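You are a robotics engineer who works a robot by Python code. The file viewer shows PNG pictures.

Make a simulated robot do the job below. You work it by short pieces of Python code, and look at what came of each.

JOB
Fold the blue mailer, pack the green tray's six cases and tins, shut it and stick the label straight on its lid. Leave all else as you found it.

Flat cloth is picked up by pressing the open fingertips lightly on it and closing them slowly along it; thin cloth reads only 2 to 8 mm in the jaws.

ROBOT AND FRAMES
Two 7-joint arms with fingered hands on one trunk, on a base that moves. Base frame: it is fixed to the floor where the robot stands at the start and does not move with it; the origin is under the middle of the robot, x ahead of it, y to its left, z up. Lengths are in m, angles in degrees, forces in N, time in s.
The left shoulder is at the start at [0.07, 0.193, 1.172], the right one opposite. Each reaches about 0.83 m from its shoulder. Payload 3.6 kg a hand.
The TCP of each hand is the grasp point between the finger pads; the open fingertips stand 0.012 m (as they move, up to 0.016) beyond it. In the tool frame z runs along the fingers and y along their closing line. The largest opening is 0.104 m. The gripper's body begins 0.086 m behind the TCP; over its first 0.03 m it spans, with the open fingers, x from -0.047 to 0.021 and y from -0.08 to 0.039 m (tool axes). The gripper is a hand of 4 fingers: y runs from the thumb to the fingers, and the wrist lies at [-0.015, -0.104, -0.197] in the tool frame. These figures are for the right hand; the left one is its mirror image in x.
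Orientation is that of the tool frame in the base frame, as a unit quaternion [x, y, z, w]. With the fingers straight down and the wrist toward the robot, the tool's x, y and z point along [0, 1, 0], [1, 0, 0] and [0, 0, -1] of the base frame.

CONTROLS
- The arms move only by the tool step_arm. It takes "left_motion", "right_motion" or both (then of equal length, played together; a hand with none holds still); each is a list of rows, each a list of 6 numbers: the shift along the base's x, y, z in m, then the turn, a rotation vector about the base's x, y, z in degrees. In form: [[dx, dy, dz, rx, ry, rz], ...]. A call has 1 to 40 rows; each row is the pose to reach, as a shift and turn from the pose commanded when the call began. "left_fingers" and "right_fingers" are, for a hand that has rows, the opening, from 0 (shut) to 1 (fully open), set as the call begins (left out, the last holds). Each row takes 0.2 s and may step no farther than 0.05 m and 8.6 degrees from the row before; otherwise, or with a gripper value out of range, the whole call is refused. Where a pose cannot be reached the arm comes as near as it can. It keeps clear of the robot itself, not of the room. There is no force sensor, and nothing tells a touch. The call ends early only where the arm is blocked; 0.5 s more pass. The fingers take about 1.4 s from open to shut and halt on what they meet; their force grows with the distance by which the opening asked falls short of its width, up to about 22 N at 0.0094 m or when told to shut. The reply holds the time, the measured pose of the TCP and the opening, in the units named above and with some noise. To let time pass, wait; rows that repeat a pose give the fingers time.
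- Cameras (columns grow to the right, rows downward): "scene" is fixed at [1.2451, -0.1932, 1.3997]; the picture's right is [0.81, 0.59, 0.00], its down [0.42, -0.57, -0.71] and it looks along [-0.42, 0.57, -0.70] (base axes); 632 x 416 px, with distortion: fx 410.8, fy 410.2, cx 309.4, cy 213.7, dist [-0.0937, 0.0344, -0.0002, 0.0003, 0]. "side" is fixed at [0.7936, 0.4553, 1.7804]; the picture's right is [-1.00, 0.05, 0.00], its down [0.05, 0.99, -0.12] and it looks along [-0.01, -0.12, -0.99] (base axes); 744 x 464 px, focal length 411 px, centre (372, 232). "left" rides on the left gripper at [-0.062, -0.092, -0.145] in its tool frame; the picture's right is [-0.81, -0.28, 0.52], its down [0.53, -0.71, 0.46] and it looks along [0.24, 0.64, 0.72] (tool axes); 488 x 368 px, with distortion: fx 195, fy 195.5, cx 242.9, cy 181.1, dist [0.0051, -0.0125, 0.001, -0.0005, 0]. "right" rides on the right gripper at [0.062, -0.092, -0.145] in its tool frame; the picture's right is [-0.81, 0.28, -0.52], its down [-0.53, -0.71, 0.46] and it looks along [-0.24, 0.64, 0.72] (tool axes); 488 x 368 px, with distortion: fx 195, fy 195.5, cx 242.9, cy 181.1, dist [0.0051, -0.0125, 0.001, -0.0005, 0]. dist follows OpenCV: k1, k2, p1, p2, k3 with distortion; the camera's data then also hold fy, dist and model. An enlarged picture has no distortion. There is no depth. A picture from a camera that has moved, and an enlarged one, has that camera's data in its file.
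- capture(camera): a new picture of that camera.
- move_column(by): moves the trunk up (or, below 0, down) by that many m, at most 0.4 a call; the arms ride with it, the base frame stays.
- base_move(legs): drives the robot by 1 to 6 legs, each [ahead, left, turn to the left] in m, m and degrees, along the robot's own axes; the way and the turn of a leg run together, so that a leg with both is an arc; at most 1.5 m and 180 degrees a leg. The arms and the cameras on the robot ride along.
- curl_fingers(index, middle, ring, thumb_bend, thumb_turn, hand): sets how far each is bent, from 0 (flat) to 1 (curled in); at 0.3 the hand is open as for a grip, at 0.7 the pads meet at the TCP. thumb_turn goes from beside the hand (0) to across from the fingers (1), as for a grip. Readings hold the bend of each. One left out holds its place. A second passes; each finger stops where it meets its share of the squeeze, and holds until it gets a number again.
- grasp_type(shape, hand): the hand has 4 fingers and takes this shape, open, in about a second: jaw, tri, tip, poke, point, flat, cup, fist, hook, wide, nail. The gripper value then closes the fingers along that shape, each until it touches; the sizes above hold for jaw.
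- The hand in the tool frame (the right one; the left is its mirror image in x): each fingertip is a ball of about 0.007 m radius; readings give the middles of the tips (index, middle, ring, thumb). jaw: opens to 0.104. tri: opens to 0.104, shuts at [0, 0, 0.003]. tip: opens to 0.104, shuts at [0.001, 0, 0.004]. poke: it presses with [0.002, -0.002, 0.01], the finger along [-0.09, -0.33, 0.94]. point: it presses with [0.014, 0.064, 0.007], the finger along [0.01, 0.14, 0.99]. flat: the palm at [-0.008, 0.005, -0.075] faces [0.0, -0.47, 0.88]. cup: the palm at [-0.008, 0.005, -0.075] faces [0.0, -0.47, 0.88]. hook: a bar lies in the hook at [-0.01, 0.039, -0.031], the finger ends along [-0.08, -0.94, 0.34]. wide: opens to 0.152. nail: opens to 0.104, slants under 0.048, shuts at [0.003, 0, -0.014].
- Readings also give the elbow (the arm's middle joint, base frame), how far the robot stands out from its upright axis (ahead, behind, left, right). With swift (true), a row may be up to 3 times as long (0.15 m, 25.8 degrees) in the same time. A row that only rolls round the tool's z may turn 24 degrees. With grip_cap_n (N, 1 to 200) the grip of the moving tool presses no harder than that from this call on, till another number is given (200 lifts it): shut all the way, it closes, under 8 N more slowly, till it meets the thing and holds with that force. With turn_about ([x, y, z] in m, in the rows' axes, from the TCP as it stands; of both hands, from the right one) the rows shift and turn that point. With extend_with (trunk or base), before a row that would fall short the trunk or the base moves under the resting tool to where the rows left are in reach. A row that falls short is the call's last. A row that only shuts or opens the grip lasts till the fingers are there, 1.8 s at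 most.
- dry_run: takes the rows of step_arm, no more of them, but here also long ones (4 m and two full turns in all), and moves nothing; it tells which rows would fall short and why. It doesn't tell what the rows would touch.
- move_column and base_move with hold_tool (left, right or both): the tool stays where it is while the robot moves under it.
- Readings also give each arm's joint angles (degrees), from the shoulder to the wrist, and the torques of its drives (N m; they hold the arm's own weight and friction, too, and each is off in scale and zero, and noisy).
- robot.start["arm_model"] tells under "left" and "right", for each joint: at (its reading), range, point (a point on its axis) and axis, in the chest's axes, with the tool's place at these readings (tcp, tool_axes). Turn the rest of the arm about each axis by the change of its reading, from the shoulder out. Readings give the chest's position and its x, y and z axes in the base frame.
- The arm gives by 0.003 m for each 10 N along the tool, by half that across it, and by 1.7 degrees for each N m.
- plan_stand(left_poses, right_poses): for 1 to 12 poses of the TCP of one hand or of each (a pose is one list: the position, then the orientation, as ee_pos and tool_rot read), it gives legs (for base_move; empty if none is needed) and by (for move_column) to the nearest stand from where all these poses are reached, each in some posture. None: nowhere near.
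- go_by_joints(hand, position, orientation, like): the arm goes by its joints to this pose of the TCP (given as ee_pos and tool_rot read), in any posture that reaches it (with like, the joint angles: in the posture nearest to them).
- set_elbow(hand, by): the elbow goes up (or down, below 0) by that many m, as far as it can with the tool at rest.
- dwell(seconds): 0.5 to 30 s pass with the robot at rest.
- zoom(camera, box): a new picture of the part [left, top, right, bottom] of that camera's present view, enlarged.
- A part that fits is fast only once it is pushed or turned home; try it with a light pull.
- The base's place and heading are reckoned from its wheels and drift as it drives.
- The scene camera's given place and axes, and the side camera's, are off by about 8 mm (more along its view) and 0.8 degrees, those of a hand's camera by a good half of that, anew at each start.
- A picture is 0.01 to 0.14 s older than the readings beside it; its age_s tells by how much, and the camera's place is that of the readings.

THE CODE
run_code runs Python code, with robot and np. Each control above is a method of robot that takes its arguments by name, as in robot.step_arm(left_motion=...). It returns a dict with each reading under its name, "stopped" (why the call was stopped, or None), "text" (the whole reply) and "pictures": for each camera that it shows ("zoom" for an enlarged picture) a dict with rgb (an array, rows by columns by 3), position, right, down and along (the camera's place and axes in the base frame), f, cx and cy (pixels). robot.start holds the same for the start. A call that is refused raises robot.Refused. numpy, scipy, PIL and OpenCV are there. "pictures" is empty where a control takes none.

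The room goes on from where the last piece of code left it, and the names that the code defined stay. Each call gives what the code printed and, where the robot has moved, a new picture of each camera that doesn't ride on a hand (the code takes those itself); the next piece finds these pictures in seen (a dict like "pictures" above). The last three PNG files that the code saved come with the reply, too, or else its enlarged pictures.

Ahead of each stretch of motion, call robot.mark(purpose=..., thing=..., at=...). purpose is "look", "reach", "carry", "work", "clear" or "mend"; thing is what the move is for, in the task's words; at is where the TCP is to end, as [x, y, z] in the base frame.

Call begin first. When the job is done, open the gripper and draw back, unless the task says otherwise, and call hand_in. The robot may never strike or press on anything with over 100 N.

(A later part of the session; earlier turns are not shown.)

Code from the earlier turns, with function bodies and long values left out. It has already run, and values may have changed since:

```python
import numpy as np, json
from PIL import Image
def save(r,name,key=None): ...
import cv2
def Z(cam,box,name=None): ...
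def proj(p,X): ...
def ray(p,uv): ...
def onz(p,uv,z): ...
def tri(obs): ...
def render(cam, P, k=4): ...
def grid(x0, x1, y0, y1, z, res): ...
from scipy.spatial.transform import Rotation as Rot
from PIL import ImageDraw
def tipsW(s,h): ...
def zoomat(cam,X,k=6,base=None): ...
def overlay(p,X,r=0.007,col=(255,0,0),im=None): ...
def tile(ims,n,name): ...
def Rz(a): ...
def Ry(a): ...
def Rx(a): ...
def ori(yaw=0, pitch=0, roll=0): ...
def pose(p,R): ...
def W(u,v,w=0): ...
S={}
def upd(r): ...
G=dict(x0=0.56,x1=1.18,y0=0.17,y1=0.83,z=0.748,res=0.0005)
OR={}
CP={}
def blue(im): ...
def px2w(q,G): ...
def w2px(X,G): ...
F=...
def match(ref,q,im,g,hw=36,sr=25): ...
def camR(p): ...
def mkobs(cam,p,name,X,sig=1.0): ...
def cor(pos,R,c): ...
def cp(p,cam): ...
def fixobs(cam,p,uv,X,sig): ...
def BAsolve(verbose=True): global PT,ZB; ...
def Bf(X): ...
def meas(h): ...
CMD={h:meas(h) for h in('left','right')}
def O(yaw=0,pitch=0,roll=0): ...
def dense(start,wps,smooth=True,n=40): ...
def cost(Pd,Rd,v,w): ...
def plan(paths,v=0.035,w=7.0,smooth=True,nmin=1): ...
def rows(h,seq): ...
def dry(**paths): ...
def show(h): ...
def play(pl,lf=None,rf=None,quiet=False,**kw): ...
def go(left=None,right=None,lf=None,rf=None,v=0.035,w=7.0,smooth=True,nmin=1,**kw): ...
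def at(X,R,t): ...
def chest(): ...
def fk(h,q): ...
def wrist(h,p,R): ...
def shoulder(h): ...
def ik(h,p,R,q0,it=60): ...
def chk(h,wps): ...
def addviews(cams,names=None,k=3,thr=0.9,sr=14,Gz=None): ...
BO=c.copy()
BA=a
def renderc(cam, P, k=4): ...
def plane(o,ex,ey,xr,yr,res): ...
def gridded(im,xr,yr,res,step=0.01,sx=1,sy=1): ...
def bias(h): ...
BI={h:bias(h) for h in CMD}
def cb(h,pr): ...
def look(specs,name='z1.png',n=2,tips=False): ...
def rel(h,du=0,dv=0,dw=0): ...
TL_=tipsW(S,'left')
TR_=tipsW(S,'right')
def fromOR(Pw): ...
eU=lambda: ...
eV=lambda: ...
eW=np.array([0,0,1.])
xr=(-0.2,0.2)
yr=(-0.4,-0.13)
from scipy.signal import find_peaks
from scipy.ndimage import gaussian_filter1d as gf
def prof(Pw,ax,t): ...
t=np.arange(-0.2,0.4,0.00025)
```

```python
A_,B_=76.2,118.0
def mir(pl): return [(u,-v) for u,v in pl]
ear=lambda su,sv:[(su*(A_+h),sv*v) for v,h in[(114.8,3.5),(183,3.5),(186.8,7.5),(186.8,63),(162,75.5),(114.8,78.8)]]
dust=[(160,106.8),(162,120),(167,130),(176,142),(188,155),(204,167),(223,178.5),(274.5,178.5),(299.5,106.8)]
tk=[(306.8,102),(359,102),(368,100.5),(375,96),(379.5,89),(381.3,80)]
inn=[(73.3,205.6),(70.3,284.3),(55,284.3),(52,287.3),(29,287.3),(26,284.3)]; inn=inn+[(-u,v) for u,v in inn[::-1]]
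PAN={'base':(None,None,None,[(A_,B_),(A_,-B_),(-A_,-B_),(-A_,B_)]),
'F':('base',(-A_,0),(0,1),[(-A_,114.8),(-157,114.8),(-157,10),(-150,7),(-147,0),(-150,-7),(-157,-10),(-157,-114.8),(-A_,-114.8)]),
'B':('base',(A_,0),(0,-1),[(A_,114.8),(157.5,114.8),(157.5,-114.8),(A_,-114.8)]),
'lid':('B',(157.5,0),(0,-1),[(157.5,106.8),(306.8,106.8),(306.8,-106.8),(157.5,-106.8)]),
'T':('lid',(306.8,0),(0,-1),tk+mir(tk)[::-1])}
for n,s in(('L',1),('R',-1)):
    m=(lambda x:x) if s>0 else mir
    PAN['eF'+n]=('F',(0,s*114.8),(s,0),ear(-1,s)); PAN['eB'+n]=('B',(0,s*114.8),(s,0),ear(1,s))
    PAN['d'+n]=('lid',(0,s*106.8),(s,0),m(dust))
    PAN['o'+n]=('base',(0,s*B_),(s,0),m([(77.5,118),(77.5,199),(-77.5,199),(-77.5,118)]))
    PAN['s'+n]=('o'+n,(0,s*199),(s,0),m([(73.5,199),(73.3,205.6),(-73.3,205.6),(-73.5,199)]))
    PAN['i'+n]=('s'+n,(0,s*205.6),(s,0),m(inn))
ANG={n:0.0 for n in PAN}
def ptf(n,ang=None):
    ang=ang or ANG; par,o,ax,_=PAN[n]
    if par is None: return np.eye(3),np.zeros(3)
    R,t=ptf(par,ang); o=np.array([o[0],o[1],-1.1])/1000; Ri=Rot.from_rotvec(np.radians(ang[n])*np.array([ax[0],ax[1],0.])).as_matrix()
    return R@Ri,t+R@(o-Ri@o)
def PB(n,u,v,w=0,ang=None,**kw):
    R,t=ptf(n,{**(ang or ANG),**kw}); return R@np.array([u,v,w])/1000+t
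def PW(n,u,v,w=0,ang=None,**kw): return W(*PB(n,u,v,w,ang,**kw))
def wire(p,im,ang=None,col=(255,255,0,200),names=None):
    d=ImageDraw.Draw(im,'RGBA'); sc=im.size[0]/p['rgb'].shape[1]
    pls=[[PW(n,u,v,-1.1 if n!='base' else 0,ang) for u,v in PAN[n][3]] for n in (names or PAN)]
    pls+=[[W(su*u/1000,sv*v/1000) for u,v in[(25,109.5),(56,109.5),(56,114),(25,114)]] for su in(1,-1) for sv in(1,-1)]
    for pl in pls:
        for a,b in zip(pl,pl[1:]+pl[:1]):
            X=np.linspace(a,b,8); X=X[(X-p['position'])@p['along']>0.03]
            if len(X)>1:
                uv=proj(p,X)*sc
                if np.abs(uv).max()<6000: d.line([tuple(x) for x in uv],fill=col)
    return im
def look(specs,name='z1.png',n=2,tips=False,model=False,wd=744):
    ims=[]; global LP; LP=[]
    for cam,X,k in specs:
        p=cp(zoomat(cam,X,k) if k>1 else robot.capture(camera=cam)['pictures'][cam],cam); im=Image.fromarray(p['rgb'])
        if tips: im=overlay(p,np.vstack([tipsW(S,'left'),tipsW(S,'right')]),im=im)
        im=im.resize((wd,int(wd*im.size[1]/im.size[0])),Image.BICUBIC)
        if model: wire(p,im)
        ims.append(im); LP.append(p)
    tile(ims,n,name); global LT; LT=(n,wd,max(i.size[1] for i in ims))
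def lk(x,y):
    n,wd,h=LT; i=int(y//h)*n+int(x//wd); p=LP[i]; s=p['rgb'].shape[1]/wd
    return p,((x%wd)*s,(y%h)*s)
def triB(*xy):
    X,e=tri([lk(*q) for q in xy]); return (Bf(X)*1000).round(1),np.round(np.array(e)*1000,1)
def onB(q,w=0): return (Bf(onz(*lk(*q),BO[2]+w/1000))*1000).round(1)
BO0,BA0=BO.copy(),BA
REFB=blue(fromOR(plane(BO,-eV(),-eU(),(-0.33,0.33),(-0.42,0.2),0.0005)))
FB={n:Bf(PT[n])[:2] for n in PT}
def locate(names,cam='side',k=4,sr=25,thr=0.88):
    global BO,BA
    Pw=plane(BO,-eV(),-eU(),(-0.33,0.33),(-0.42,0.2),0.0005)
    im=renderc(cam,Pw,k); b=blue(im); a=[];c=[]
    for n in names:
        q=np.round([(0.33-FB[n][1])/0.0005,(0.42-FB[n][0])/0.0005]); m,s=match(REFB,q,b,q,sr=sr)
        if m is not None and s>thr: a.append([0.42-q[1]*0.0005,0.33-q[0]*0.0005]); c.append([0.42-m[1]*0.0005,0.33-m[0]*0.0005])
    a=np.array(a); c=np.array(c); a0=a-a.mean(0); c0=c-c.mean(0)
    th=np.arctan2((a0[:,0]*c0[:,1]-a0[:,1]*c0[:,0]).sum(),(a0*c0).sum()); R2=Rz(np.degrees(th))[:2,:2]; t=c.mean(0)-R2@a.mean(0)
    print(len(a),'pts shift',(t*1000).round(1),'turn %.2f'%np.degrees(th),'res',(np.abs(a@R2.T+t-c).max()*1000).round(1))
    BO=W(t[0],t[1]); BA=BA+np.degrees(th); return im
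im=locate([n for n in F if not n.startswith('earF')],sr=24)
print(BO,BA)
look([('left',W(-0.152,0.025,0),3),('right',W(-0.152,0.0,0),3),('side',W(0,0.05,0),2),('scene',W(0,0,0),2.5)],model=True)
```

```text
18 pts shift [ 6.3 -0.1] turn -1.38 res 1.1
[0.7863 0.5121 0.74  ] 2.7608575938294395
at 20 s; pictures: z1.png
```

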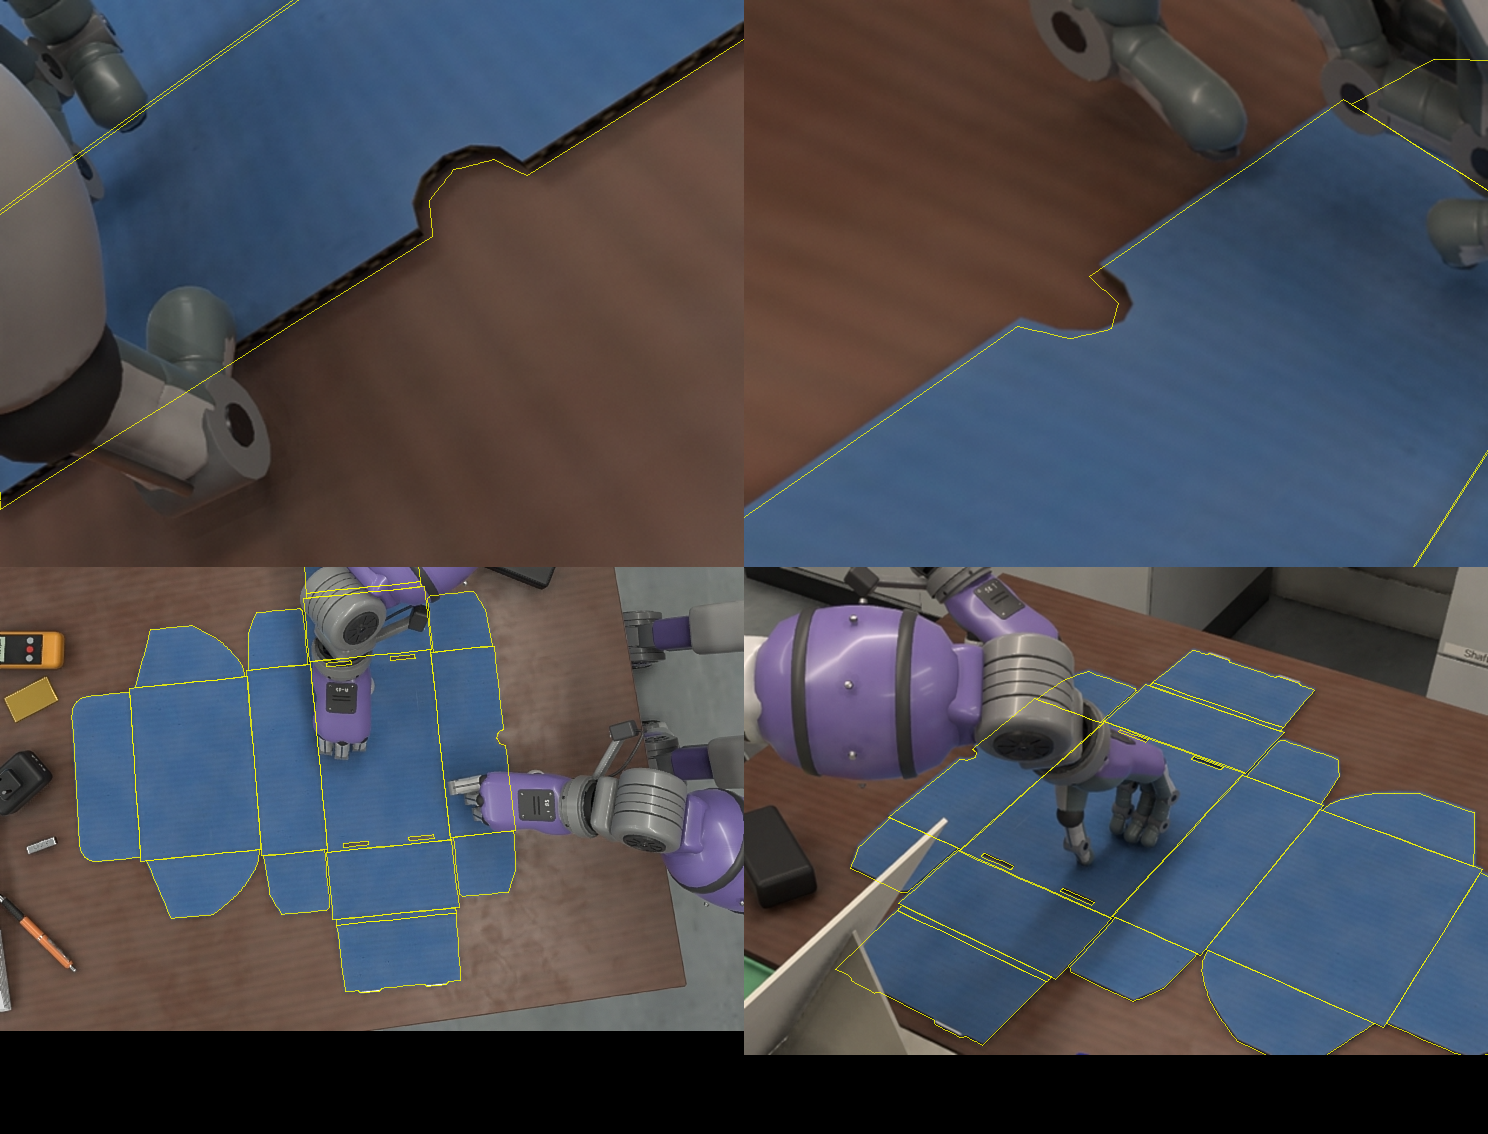

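```python
TL_=tipsW(S,'left'); TR_=tipsW(S,'right')
ims=[]
for cam,X in (('left',TR_[3]),('left',TR_[0]),('right',TL_[3]),('right',TL_[0]),('right',TR_[3]),('left',TL_[0])):
    p=cp(zoomat(cam,X,6),cam); d=X-p['position']; d/=np.linalg.norm(d); ex=np.cross(d,eW); ex/=np.linalg.norm(ex); ey=np.cross(d,ex)
    Pw=plane(X,ex,ey,(-0.02,0.02),(-0.02,0.02),0.00008); q=proj(p,Pw.reshape(-1,3)).reshape(*Pw.shape[:2],2).astype(np.float32)
    im=cv2.remap(p['rgb'],q[...,0]-.5,q[...,1]-.5,cv2.INTER_CUBIC); im=(255*(im/255.)**0.6).astype(np.uint8)
    ims.append(gridded(im,(-0.02,0.02),(-0.02,0.02),0.00008,step=0.005)); print(cam,(d@Rz(BA)).round(2))
tile(ims,3,'z1.png')
```

```text
left [ 0.89 -0.23 -0.4 ]
left [ 0.91 -0.07 -0.41]
right [-0.42  0.73 -0.54]
right [-0.23  0.8  -0.56]
right [ 0.42  0.35 -0.84]
left [ 0.78  0.28 -0.57]
at 20 s; pictures: z1.png
```

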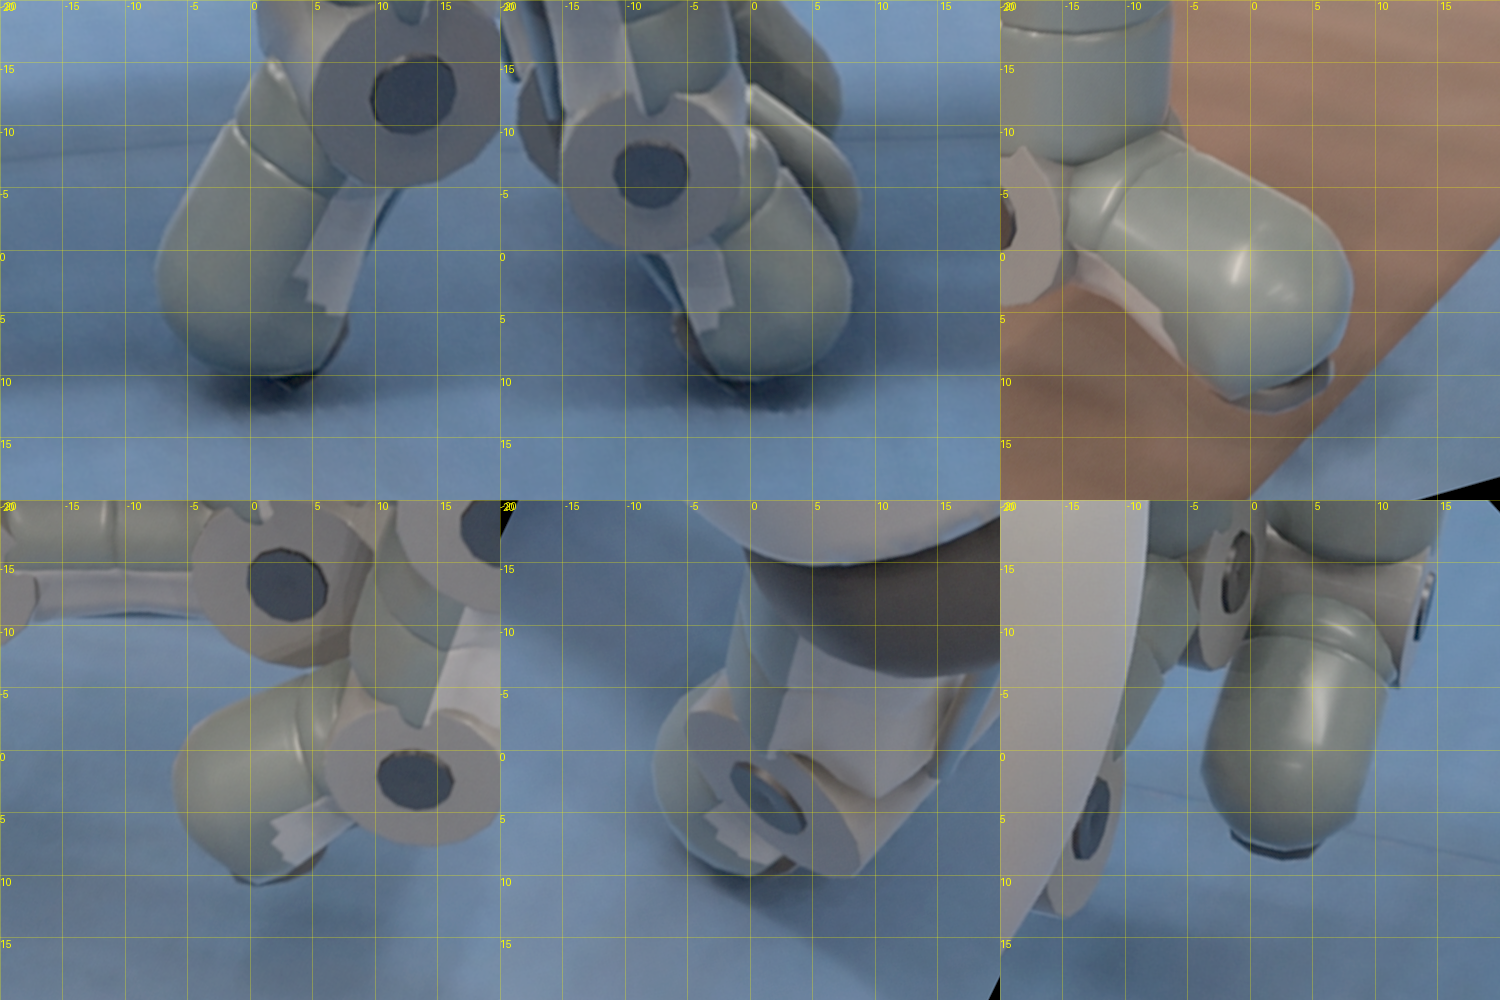

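```python
robot.mark(purpose='mend',thing='blue mailer, front wall',at=W(-0.13,0.022,0).tolist())
upd(robot.curl_fingers(index=0.9,hand='left')); print(S['left_fingertips'],S['left_bend'])
TH=np.array([-0.001,-0.030,-0.0154])   # middle of the thumb tip
BI['left']=np.array([0,0.001,0.0003])
Rl=O(0,5)
go(left=[cb('left',at(W(-0.168,0.045,0.018),O(0,8),TH)),cb('left',at(W(-0.169,0.024,0.012),Rl,TH)),cb('left',at(W(-0.168,0.023,0.0062),Rl,TH))],v=0.012)
go(left=[rel('left',0.007,0,0)],v=0.0035); print(S['left_fingertips'])
TL_=tipsW(S,'left')
look([('right',TL_[3],6),('left',W(-0.157,0,0),6)],model=True)
```

```text
[[-0.0063, 0.0009, -0.0248], [0.0094, -0.004, -0.0474], [0.0248, -0.0066, -0.056], [-0.0019, -0.0293, -0.0152]] [0.81, 0.93, 0.95, 0.41, 1.0]
left tcp [-137.7   23.3   -3.7] err [-0.8  0.3  3.1] 0.2 deg open 0.0121 tips [[-157.6, 18.0, 32.7], [-145.9, 32.6, 43.2], [-149.3, 48.0, 51.5], [-168.1, 22.4, 8.2]] 
   q [20.4, 10.6, -36.9, 120.4, -21.7, -74.3, 38.1] tau [3.94, -0.9, 0.28, 6.14, -0.19, 0.4, 0.06] elbow [-480.  214.  122.]
left tcp [-131.6   23.7   -3.2] err [-1.8  0.7  3.6] 0.2 deg open 0.013 tips [[-151.4, 18.5, 33.3], [-139.6, 33.0, 43.7], [-142.9, 48.4, 52.1], [-163.0, 23.0, 9.3]] 
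   q [23.6, 13.0, -39.1, 119.7, -19.8, -75.9, 41.0] tau [4.64, -0.86, 1.16, 6.22, -0.58, 0.63, 0.06] elbow [-461.  224.  123.]
[[-0.0052, -0.0166, -0.038], [0.0094, -0.004, -0.0474], [0.0248, -0.0066, -0.056], [-0.0007, -0.0302, -0.0151]]
at 24 s; pictures: scene, side, z1.png
```

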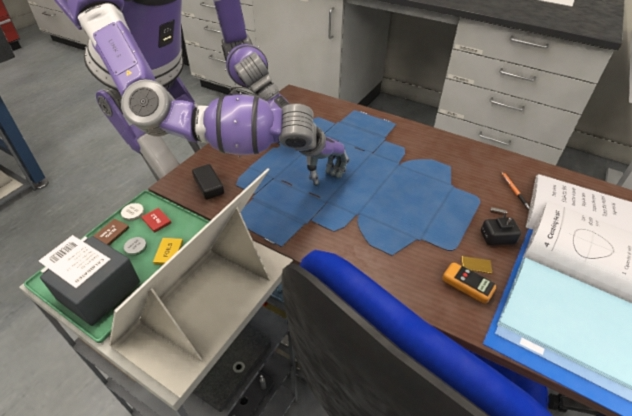

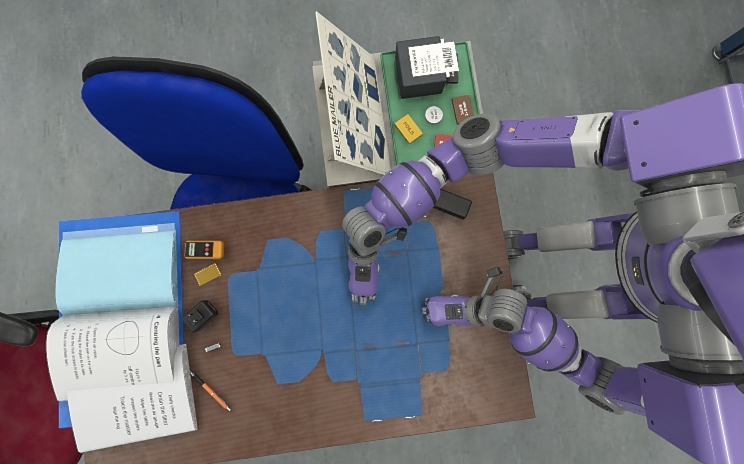

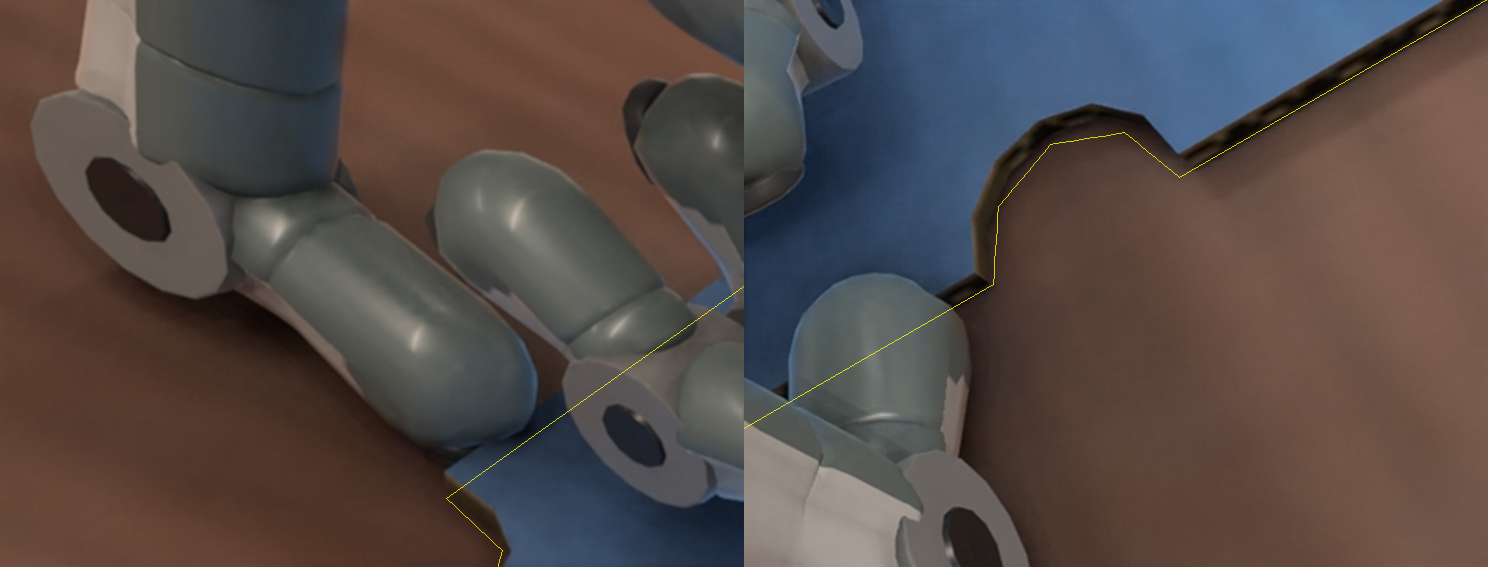

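```python
robot.mark(purpose='work',thing='blue mailer, front wall',at=rel('left',0.003,0,0)[0].tolist())
go(left=[rel('left',0.003,0,0)],v=0.003); print(S['left_fingertips']); show('right')
TL_=tipsW(S,'left')
look([('right',TL_[3],6),('left',W(-0.157,0,0),6)],model=True)
```

```text
left tcp [-128.6   24.    -3.4] err [-1.8  1.   3.4] 0.2 deg open 0.0134 tips [[-148.4, 18.8, 33.1], [-136.6, 33.4, 43.5], [-139.9, 48.8, 51.9], [-160.9, 23.4, 7.3]] 
   q [24.1, 12.9, -39.0, 119.3, -19.4, -76.0, 40.8] tau [5.89, -1.2, 1.93, 5.05, -0.75, 1.03, 0.07] elbow [-460.  228.  123.]
[[-0.0052, -0.0166, -0.038], [0.0094, -0.004, -0.0474], [0.0248, -0.0066, -0.056], [-0.0007, -0.0313, -0.0134]]
right tcp [ 27.7 -51.5  14.3] err [-1.1  1.6  6.1] 0.4 deg open 0.0394 tips [[26.4, -24.7, 9.8], [43.1, -27.4, 11.5], [59.6, -27.5, 14.1], [23.6, -76.2, 11.5]] 
   q [75.5, 20.8, -54.0, 66.0, 77.0, -64.1, -54.9] tau [9.89, 1.55, 3.82, 3.86, -0.34, -0.38, -0.07] elbow [-224. -301.  243.]
at 24 s; pictures: scene, side, z1.png
```

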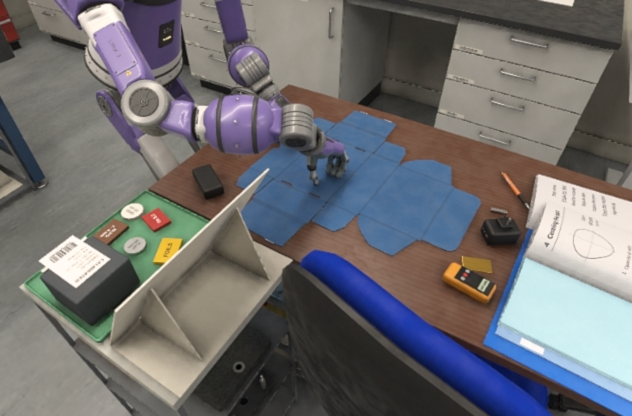

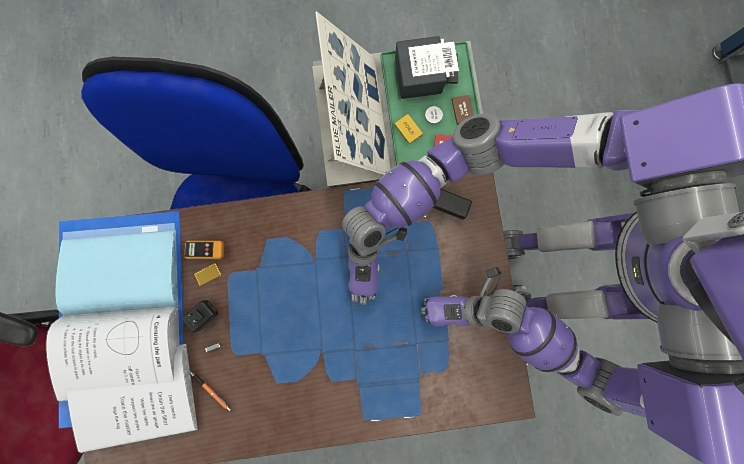

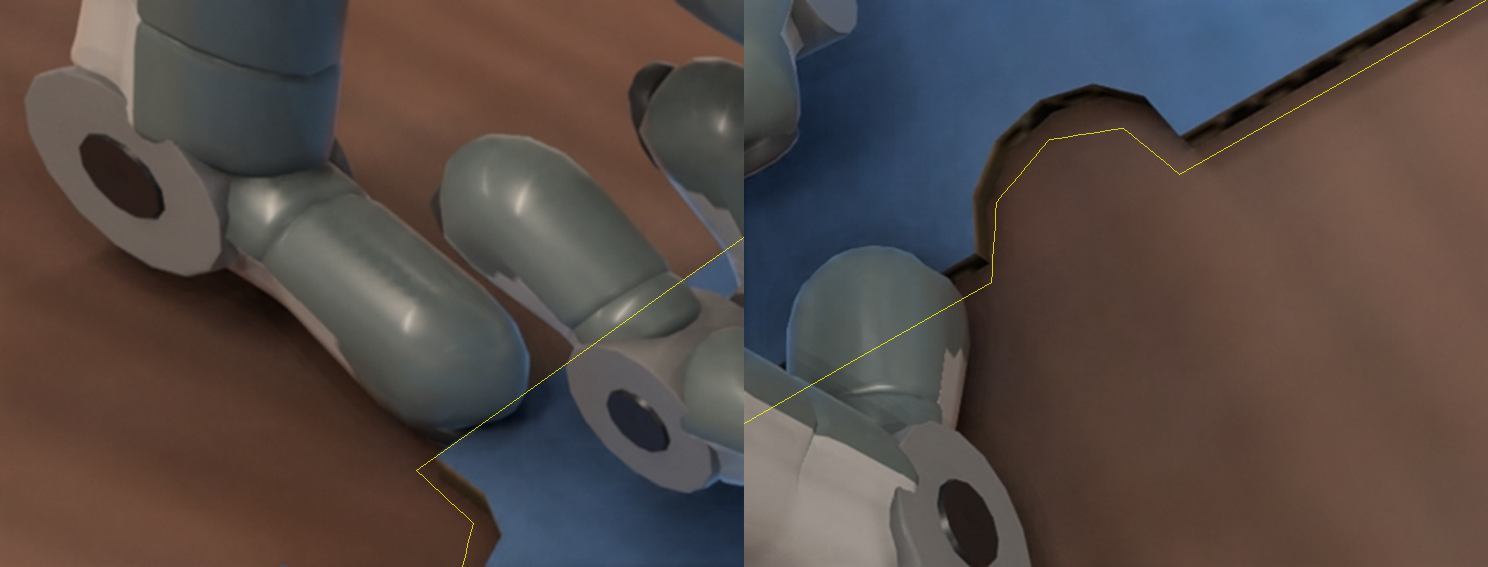

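```python
go(left=[rel('left',0.0005,0,0.007)],v=0.0035); print(S['left_fingertips'])
TL_=tipsW(S,'left')
look([('right',TL_[3],6),('left',W(-0.157,0,0),6)],model=True)
```

```text
left tcp [-128.5   23.4   -0.3] err [-2.2  0.4 -0.5] 0.4 deg open 0.0139 tips [[-148.5, 18.3, 36.1], [-136.7, 32.8, 46.6], [-140.0, 48.2, 55.0], [-160.9, 22.9, 10.3]] 
   q [24.1, 12.8, -39.0, 119.8, -19.6, -76.4, 40.6] tau [5.79, -1.2, 1.48, 8.0, -0.69, 1.12, 0.1] elbow [-462.  226.  121.]
[[-0.0052, -0.0166, -0.038], [0.0094, -0.004, -0.0474], [0.0248, -0.0066, -0.056], [-0.0007, -0.0313, -0.0134]]
at 25 s; pictures: scene, side, z1.png
```

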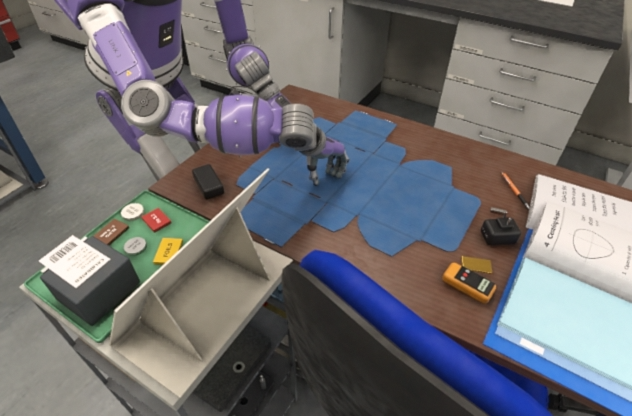

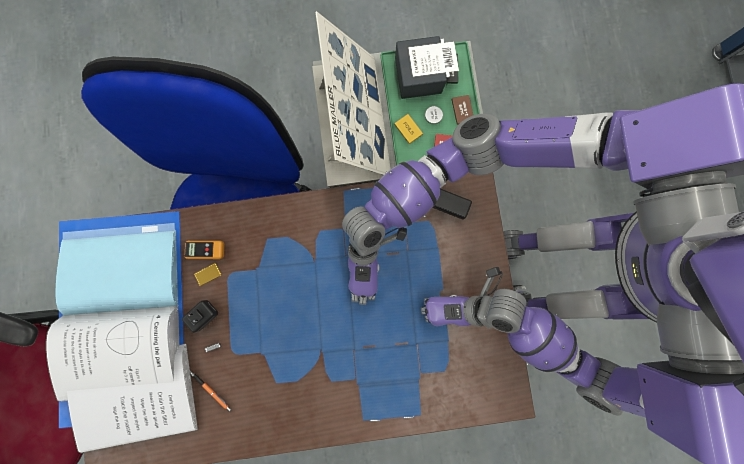

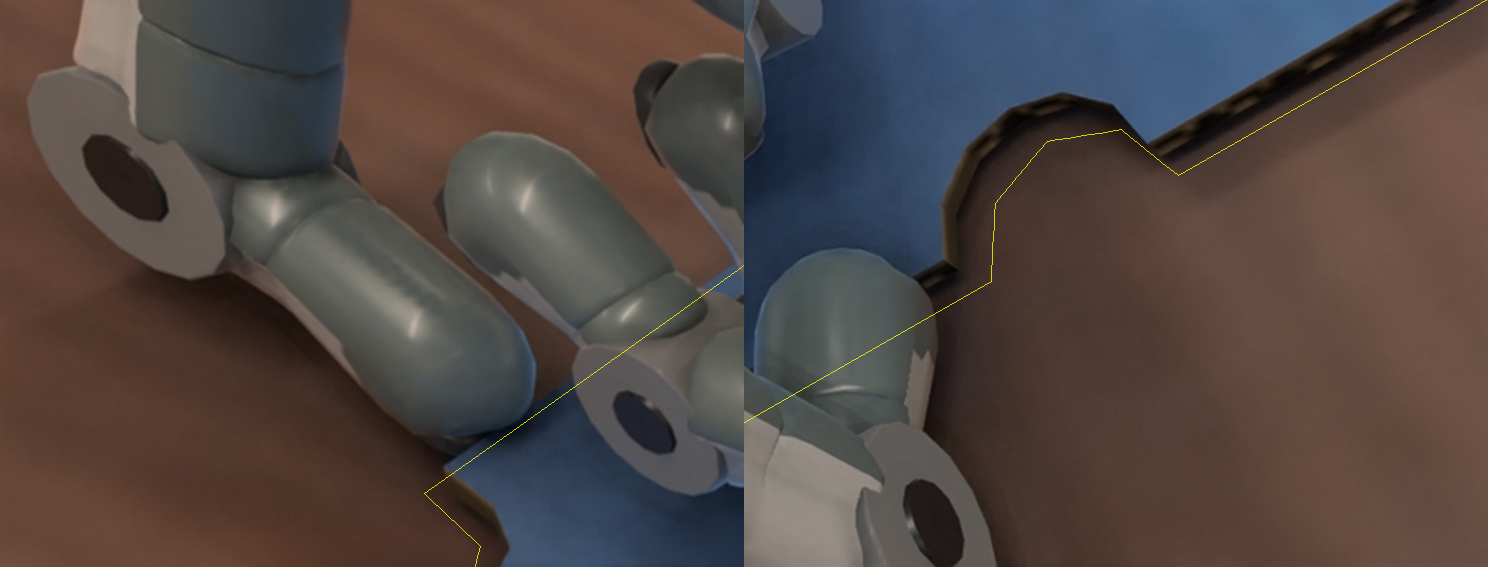

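```python
def swing(pr,o,ax,deg,turn=1.0,tp=None,inward=0.0):
    # carry the tool point tp about the axis; the hand turns by turn*deg
    p,R=pr; tp=np.zeros(3) if tp is None else tp; X=p+R@tp; ax=np.asarray(ax,float)
    d=Rot.from_rotvec(np.radians(deg)*ax).apply(X-o); rad=d-(d@ax)*ax; d=d-inward*rad/np.linalg.norm(rad)
    return at(o+d,Rot.from_rotvec(np.radians(deg*turn)*ax).as_matrix()@R,tp)
NE=np.array([-0.001,-0.026,-0.006])
o=W(-0.0735,0,0.001)-bias('left')*[0,0,1]
c0=CMD['left']; seq=[swing(c0,o,eV(),d,0.8,NE,0.0012*d/33) for d in np.arange(3,34,3.0)]
robot.mark(purpose='work',thing='blue mailer, front wall',at=seq[-1][0].tolist())
play({'left':seq})
TL_=tipsW(S,'left'); ANG['F']=35
look([('right',TL_[3],3),('left',TL_[3],2),('side',W(-0.1,0,0),3),('scene',W(-0.1,0,0),3)],model=True)
```

```text
left tcp [-114.8   23.4   30.6] err [ 0.8  0.4 -0.3] 0.1 deg open 0.0126 tips [[-116.4, 18.3, 72.1], [-101.3, 32.9, 76.2], [-100.6, 48.3, 85.1], [-138.2, 22.4, 56.1]] 
   q [48.2, 12.9, -39.5, 109.7, 13.6, -104.6, 42.4] tau [9.78, -1.65, 2.66, 5.9, -0.2, 0.34, -0.01] elbow [-335.  226.  147.]
at 29 s; pictures: scene, side, z1.png
```

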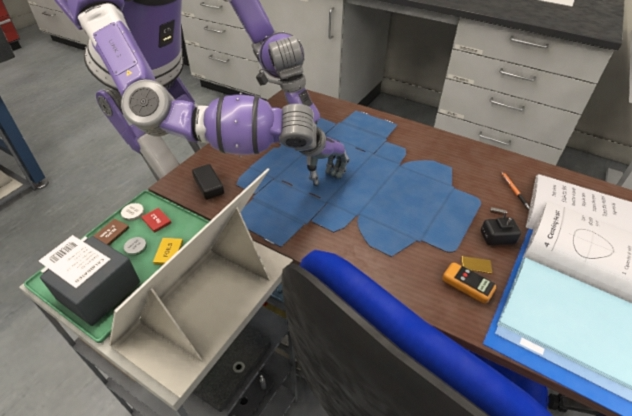

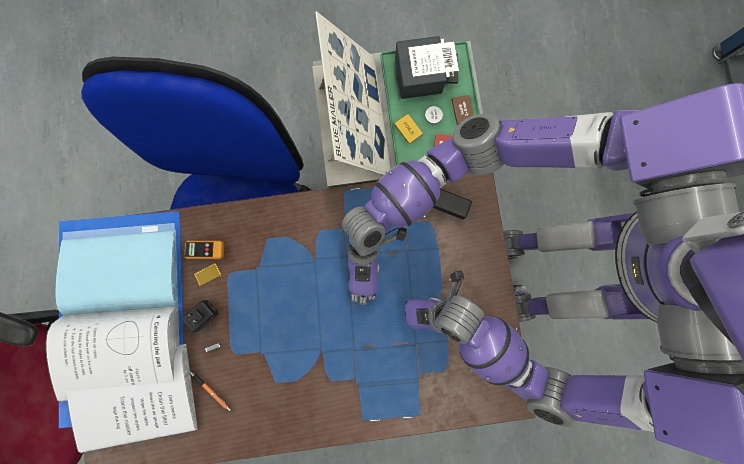

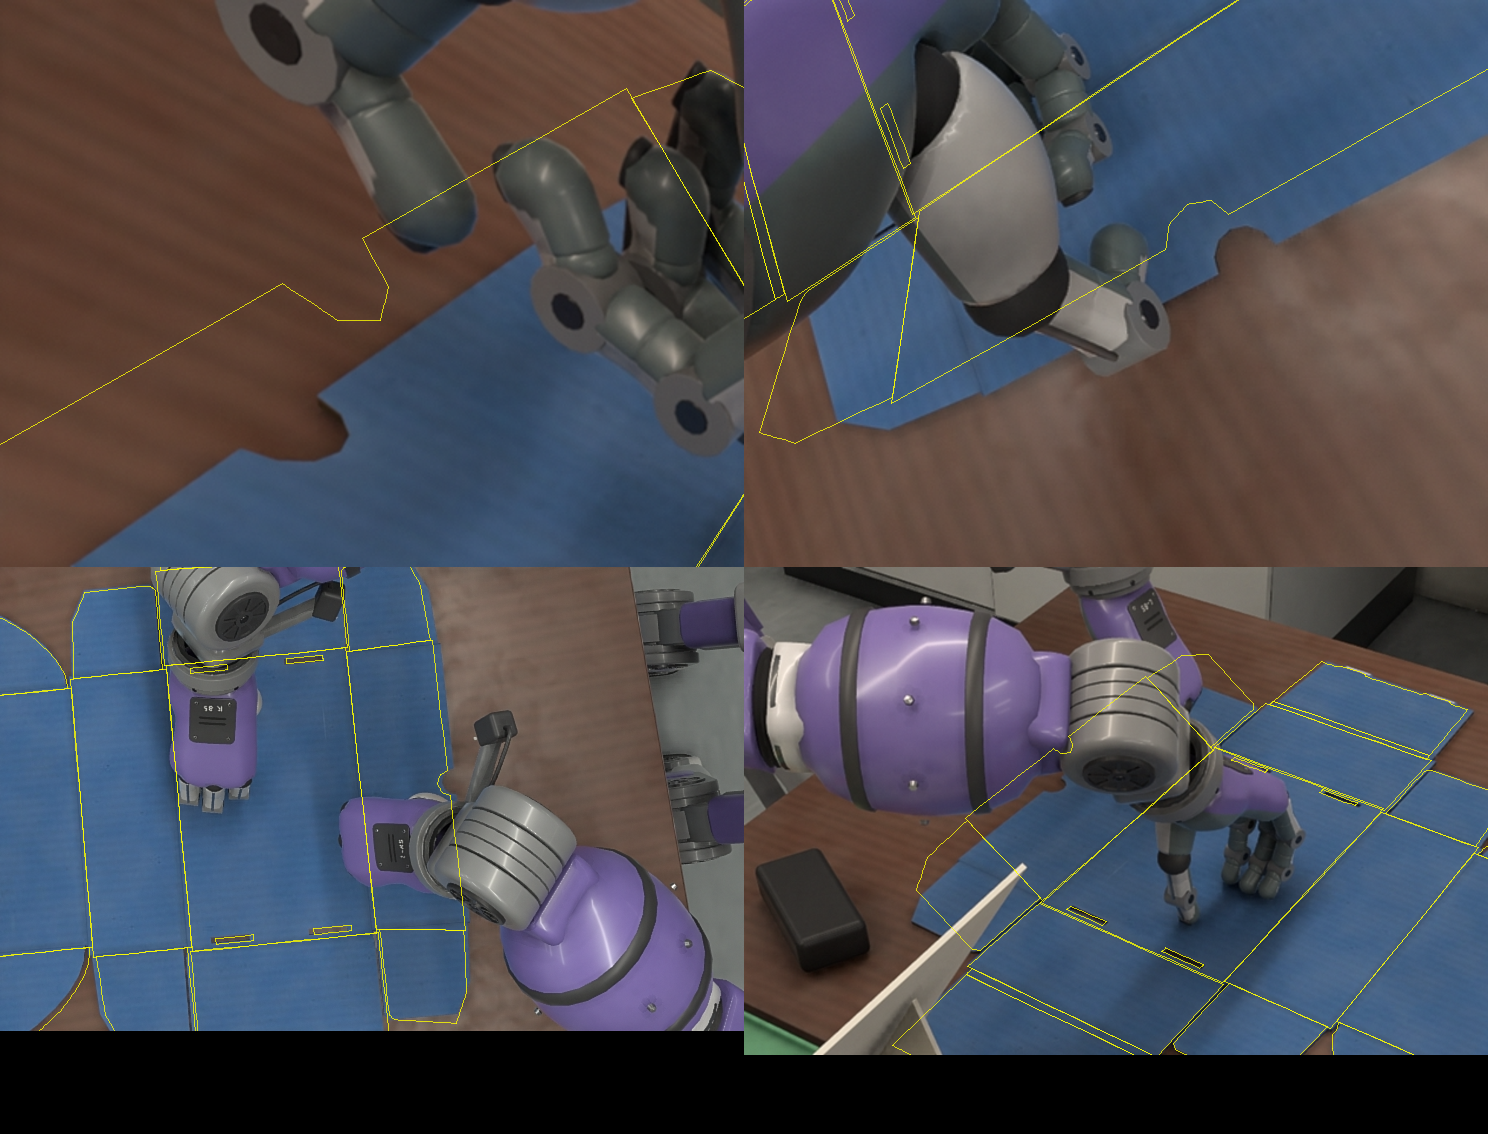

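```python
ZOBS=[(0.742,0.0005)]
dBO,dBA=BO-BO0,BA-BA0
c,a=BAsolve(); BO0,BA0=c.copy(),a; BO=c+dBO*[1,1,0]; BA=a+dBA
FB={n:((PT[n]-BO0)@Rz(BA0))[:2] for n in PT}
_b=(BO,BA); BO,BA=BO0,BA0; REFB=blue(fromOR(plane(BO,-eV(),-eU(),(-0.33,0.33),(-0.42,0.2),0.0005))); BO,BA=_b
im=locate([n for n in F if not n.startswith('earF')],sr=20)
ANG['F']=0
look([('right',W(-0.157,0,0),4),('left',W(-0.157,0,0),4),('scene',W(-0.14,-0.16,0),6),('right',W(-0.12,-0.12,0),3)],model=True)
```

```text
side [-5.1  2.4  0.2] [-0.47 -0.51  0.09]
scene [4.6 4.1 5. ] [ 0.14  0.1  -0.01]
left [ 1.1  1.3 -8.5] [-0.24 -0.04  0.25]
right [ 0.1 -0.2 -4.7] [ 0.08 -0.43  0.08]
z 0.7419080809005719 0.0004996585245985656 sd xy [0.0005 0.0005] rms 0.20449518013144982 mm
centre [0.7801 0.5117 0.7419] angle 4.048777094698499
20 pts shift [ 2.3 -0.5] turn -0.60 res 0.4
at 29 s; pictures: z1.png
```

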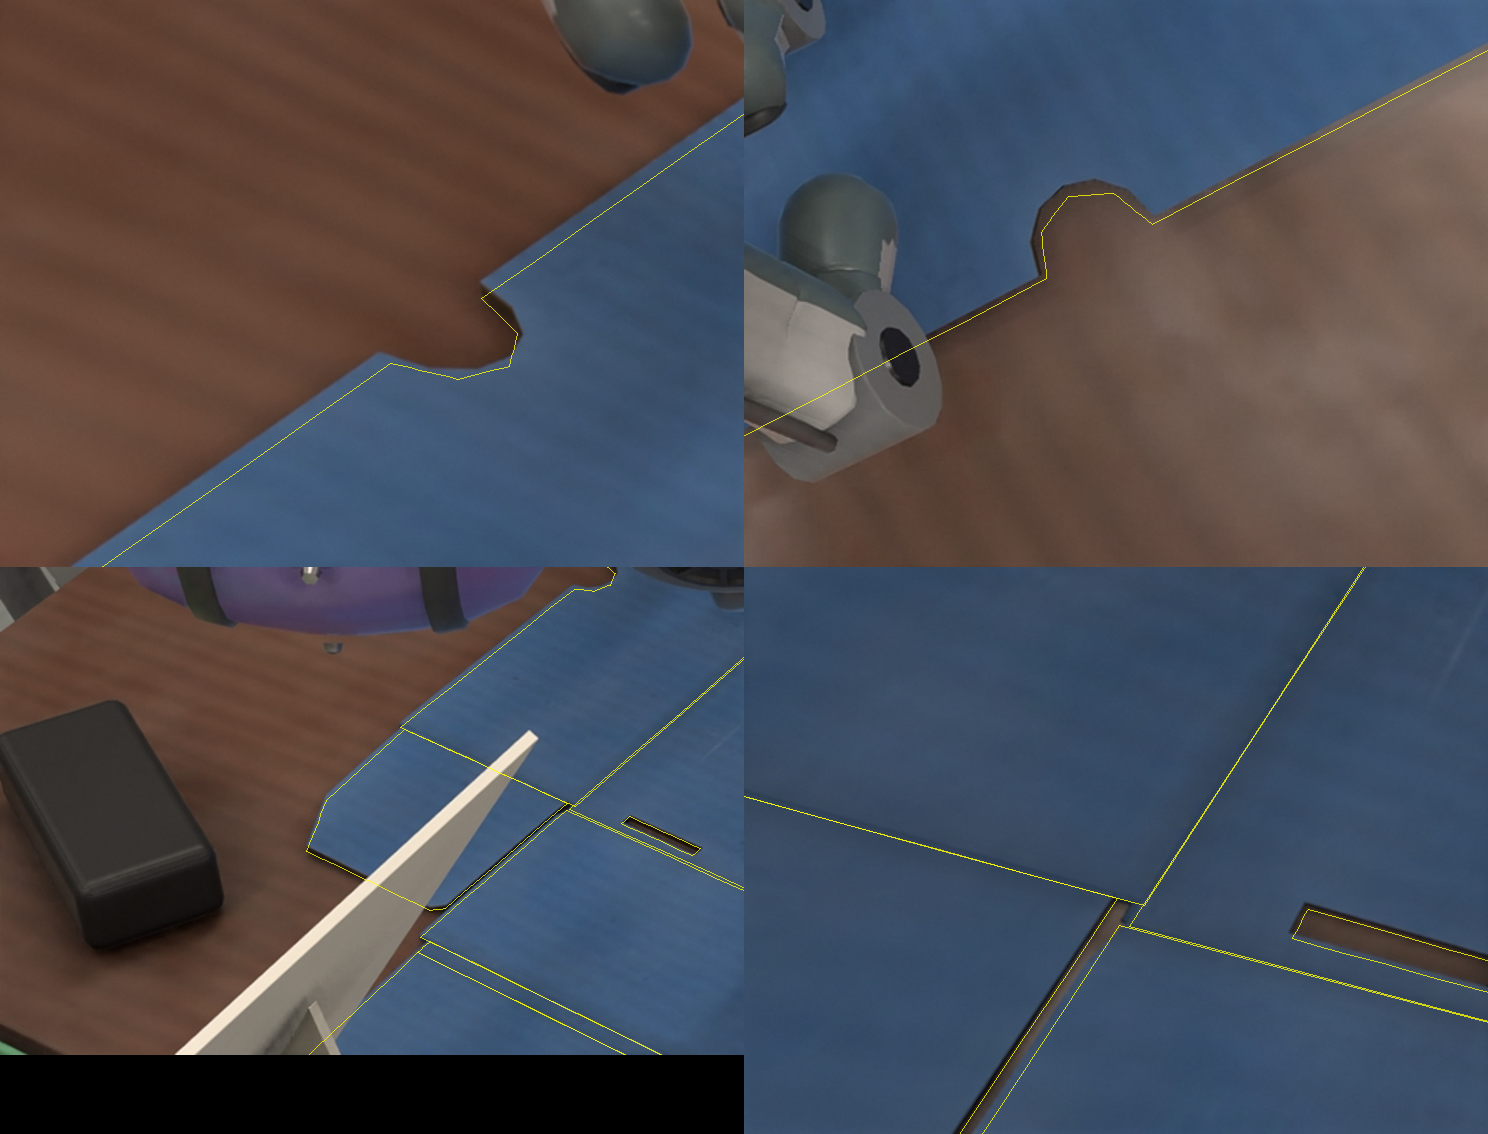

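```python
print(triB((481,281),(1044,270)),triB((379,352),(1151,215)))
print(S['right_fingertips'],S['right_joint torques']); show('right')
```

```text
(array([-155.5,    8.3,    4.5]), array([0., 0.])) (array([-156. ,  -11.7,    3. ]), array([0.7, 0.7]))
[[0.0055, 0.0263, 0.0045], [-0.0114, 0.0262, 0.0029], [-0.0277, 0.0286, 0.0003], [0.0001, -0.0257, 0.0029]] [10.11, 1.63, 4.12, 3.43, -0.51, -0.32, -0.06]
right tcp [ 26.6 -50.6  12.4] err [-0.6  1.7  6.1] 0.3 deg open 0.0397 tips [[24.9, -23.8, 7.9], [41.6, -26.3, 9.5], [58.0, -26.2, 12.2], [22.8, -76.0, 9.5]] 
   q [75.5, 20.8, -54.0, 65.9, 77.0, -64.1, -54.9] tau [10.11, 1.63, 4.12, 3.43, -0.51, -0.32, -0.06] elbow [-223. -300.  239.]
at 29 s; pictures: none, as the robot has not moved
```

```python
ANG['F']=2.6; Rl=O(0,13); BI['left']=np.array([0,0.0005,0.0])
robot.mark(purpose='mend',thing='blue mailer, front wall',at=W(-0.13,0.025,0).tolist())
go(left=[cb('left',at(W(-0.165,0.025,0.03),O(0,0),TH)),cb('left',at(W(-0.172,0.025,0.012),Rl,TH)),cb('left',at(W(-0.170,0.025,0.0062),Rl,TH))],v=0.015,w=6)
go(left=[cb('left',at(W(-0.160,0.025,0.0062),Rl,TH))],v=0.004)
TL_=tipsW(S,'left')
look([('right',TL_[3],6),('left',W(-0.157,0,0),6)],model=True)
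```

```text
left tcp [-137.2   23.6   -1.6] err [ 0.2 -1.9  0.4] 0.3 deg open 0.0123 tips [[-161.9, 18.2, 31.7], [-151.7, 32.8, 43.7], [-156.2, 48.1, 51.6], [-170.8, 22.6, 6.2]] 
   q [28.7, 24.1, -52.2, 121.2, -26.2, -73.7, 58.2] tau [3.93, 0.78, 1.62, 5.59, -0.5, 0.33, 0.07] elbow [-451.  273.  137.]
left tcp [-130.5   25.6   -1.6] err [-3.2  0.1  0.4] 0.3 deg open 0.0131 tips [[-155.1, 20.3, 31.8], [-144.8, 34.9, 43.8], [-149.3, 50.3, 51.6], [-163.6, 25.0, 4.3]] 
   q [30.4, 24.1, -52.4, 120.3, -24.8, -74.0, 58.3] tau [6.52, 0.8, 3.4, 5.5, -1.03, 0.64, 0.03] elbow [-439.  277.  138.]
at 31 s; pictures: scene, side, z1.png
```

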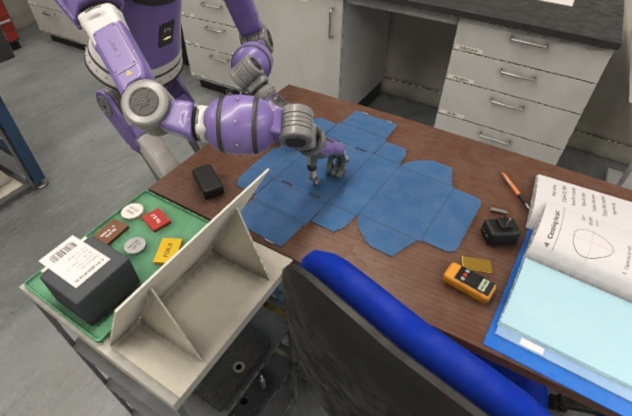

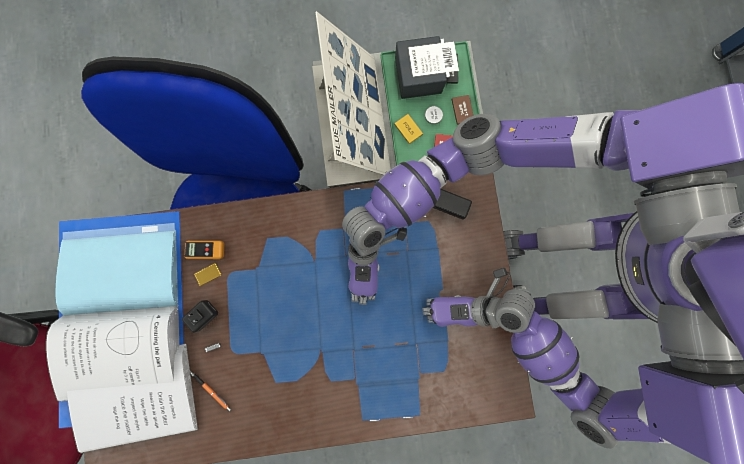

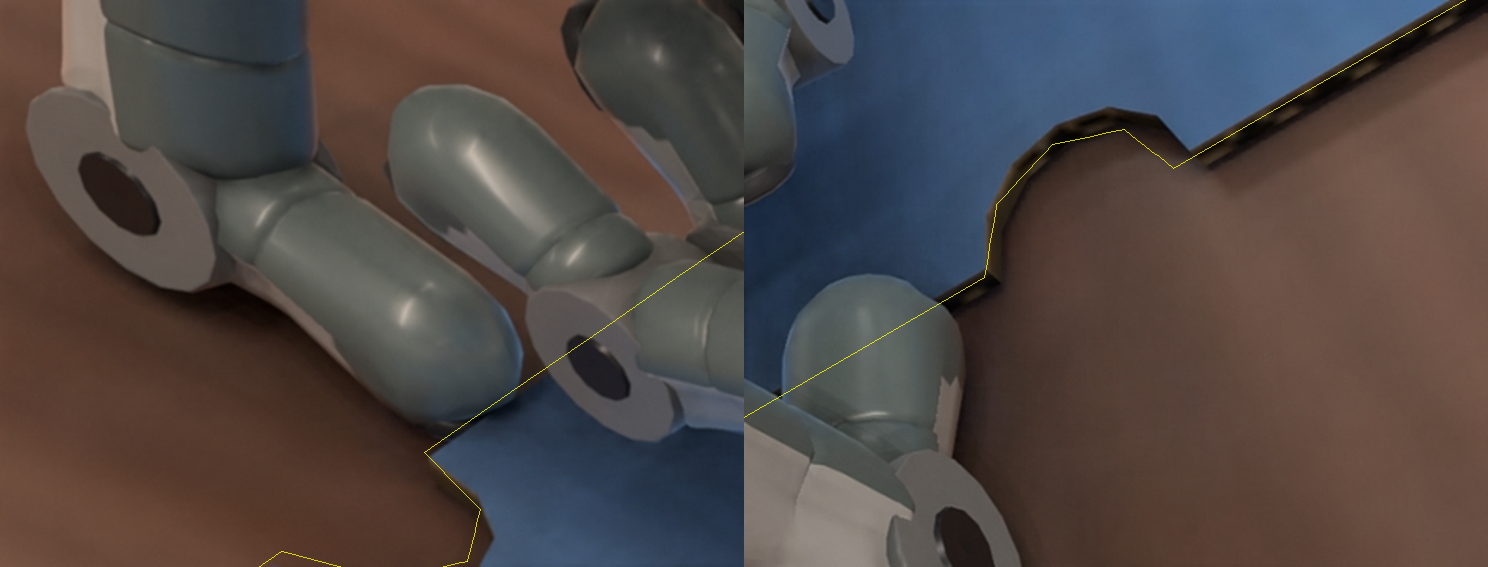

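```python
def close(specs,name='z1.png',n=2,half=0.015,px=700,gam=0.6,step=None):
    ims=[]; global LP,LT; LP=[]
    for cam,X in specs:
        d0=np.linalg.norm(X-robot.capture(camera=cam)['pictures'][cam]['position'])
        p=cp(zoomat(cam,X,6),cam); d=X-p['position']; L=np.linalg.norm(d); d/=L; ex=np.cross(d,eW); ex/=np.linalg.norm(ex); ey=np.cross(d,ex)
        Pw=plane(X,ex,ey,(-half,half-1e-9),(-half,half-1e-9),2*half/px); q=proj(p,Pw.reshape(-1,3)).reshape(*Pw.shape[:2],2).astype(np.float32)
        im=cv2.remap(p['rgb'],q[...,0]-.5,q[...,1]-.5,cv2.INTER_CUBIC); im=(255*(im/255.)**gam).astype(np.uint8)
        ims.append(gridded(im,(-half,half),(-half,half),2*half/px,step=step) if step else Image.fromarray(im))
        LP.append(dict(rgb=im,position=p['position'],right=ex,down=ey,along=d,f=L*px/(2*half),cx=px/2,cy=px/2))
    tile(ims,n,name); LT=(n,px,px)
close([('right',W(-0.157,0.02,0.002)),('left',W(-0.157,0.012,0.002))],half=0.018)
```

```text
at 31 s; pictures: z1.png
```

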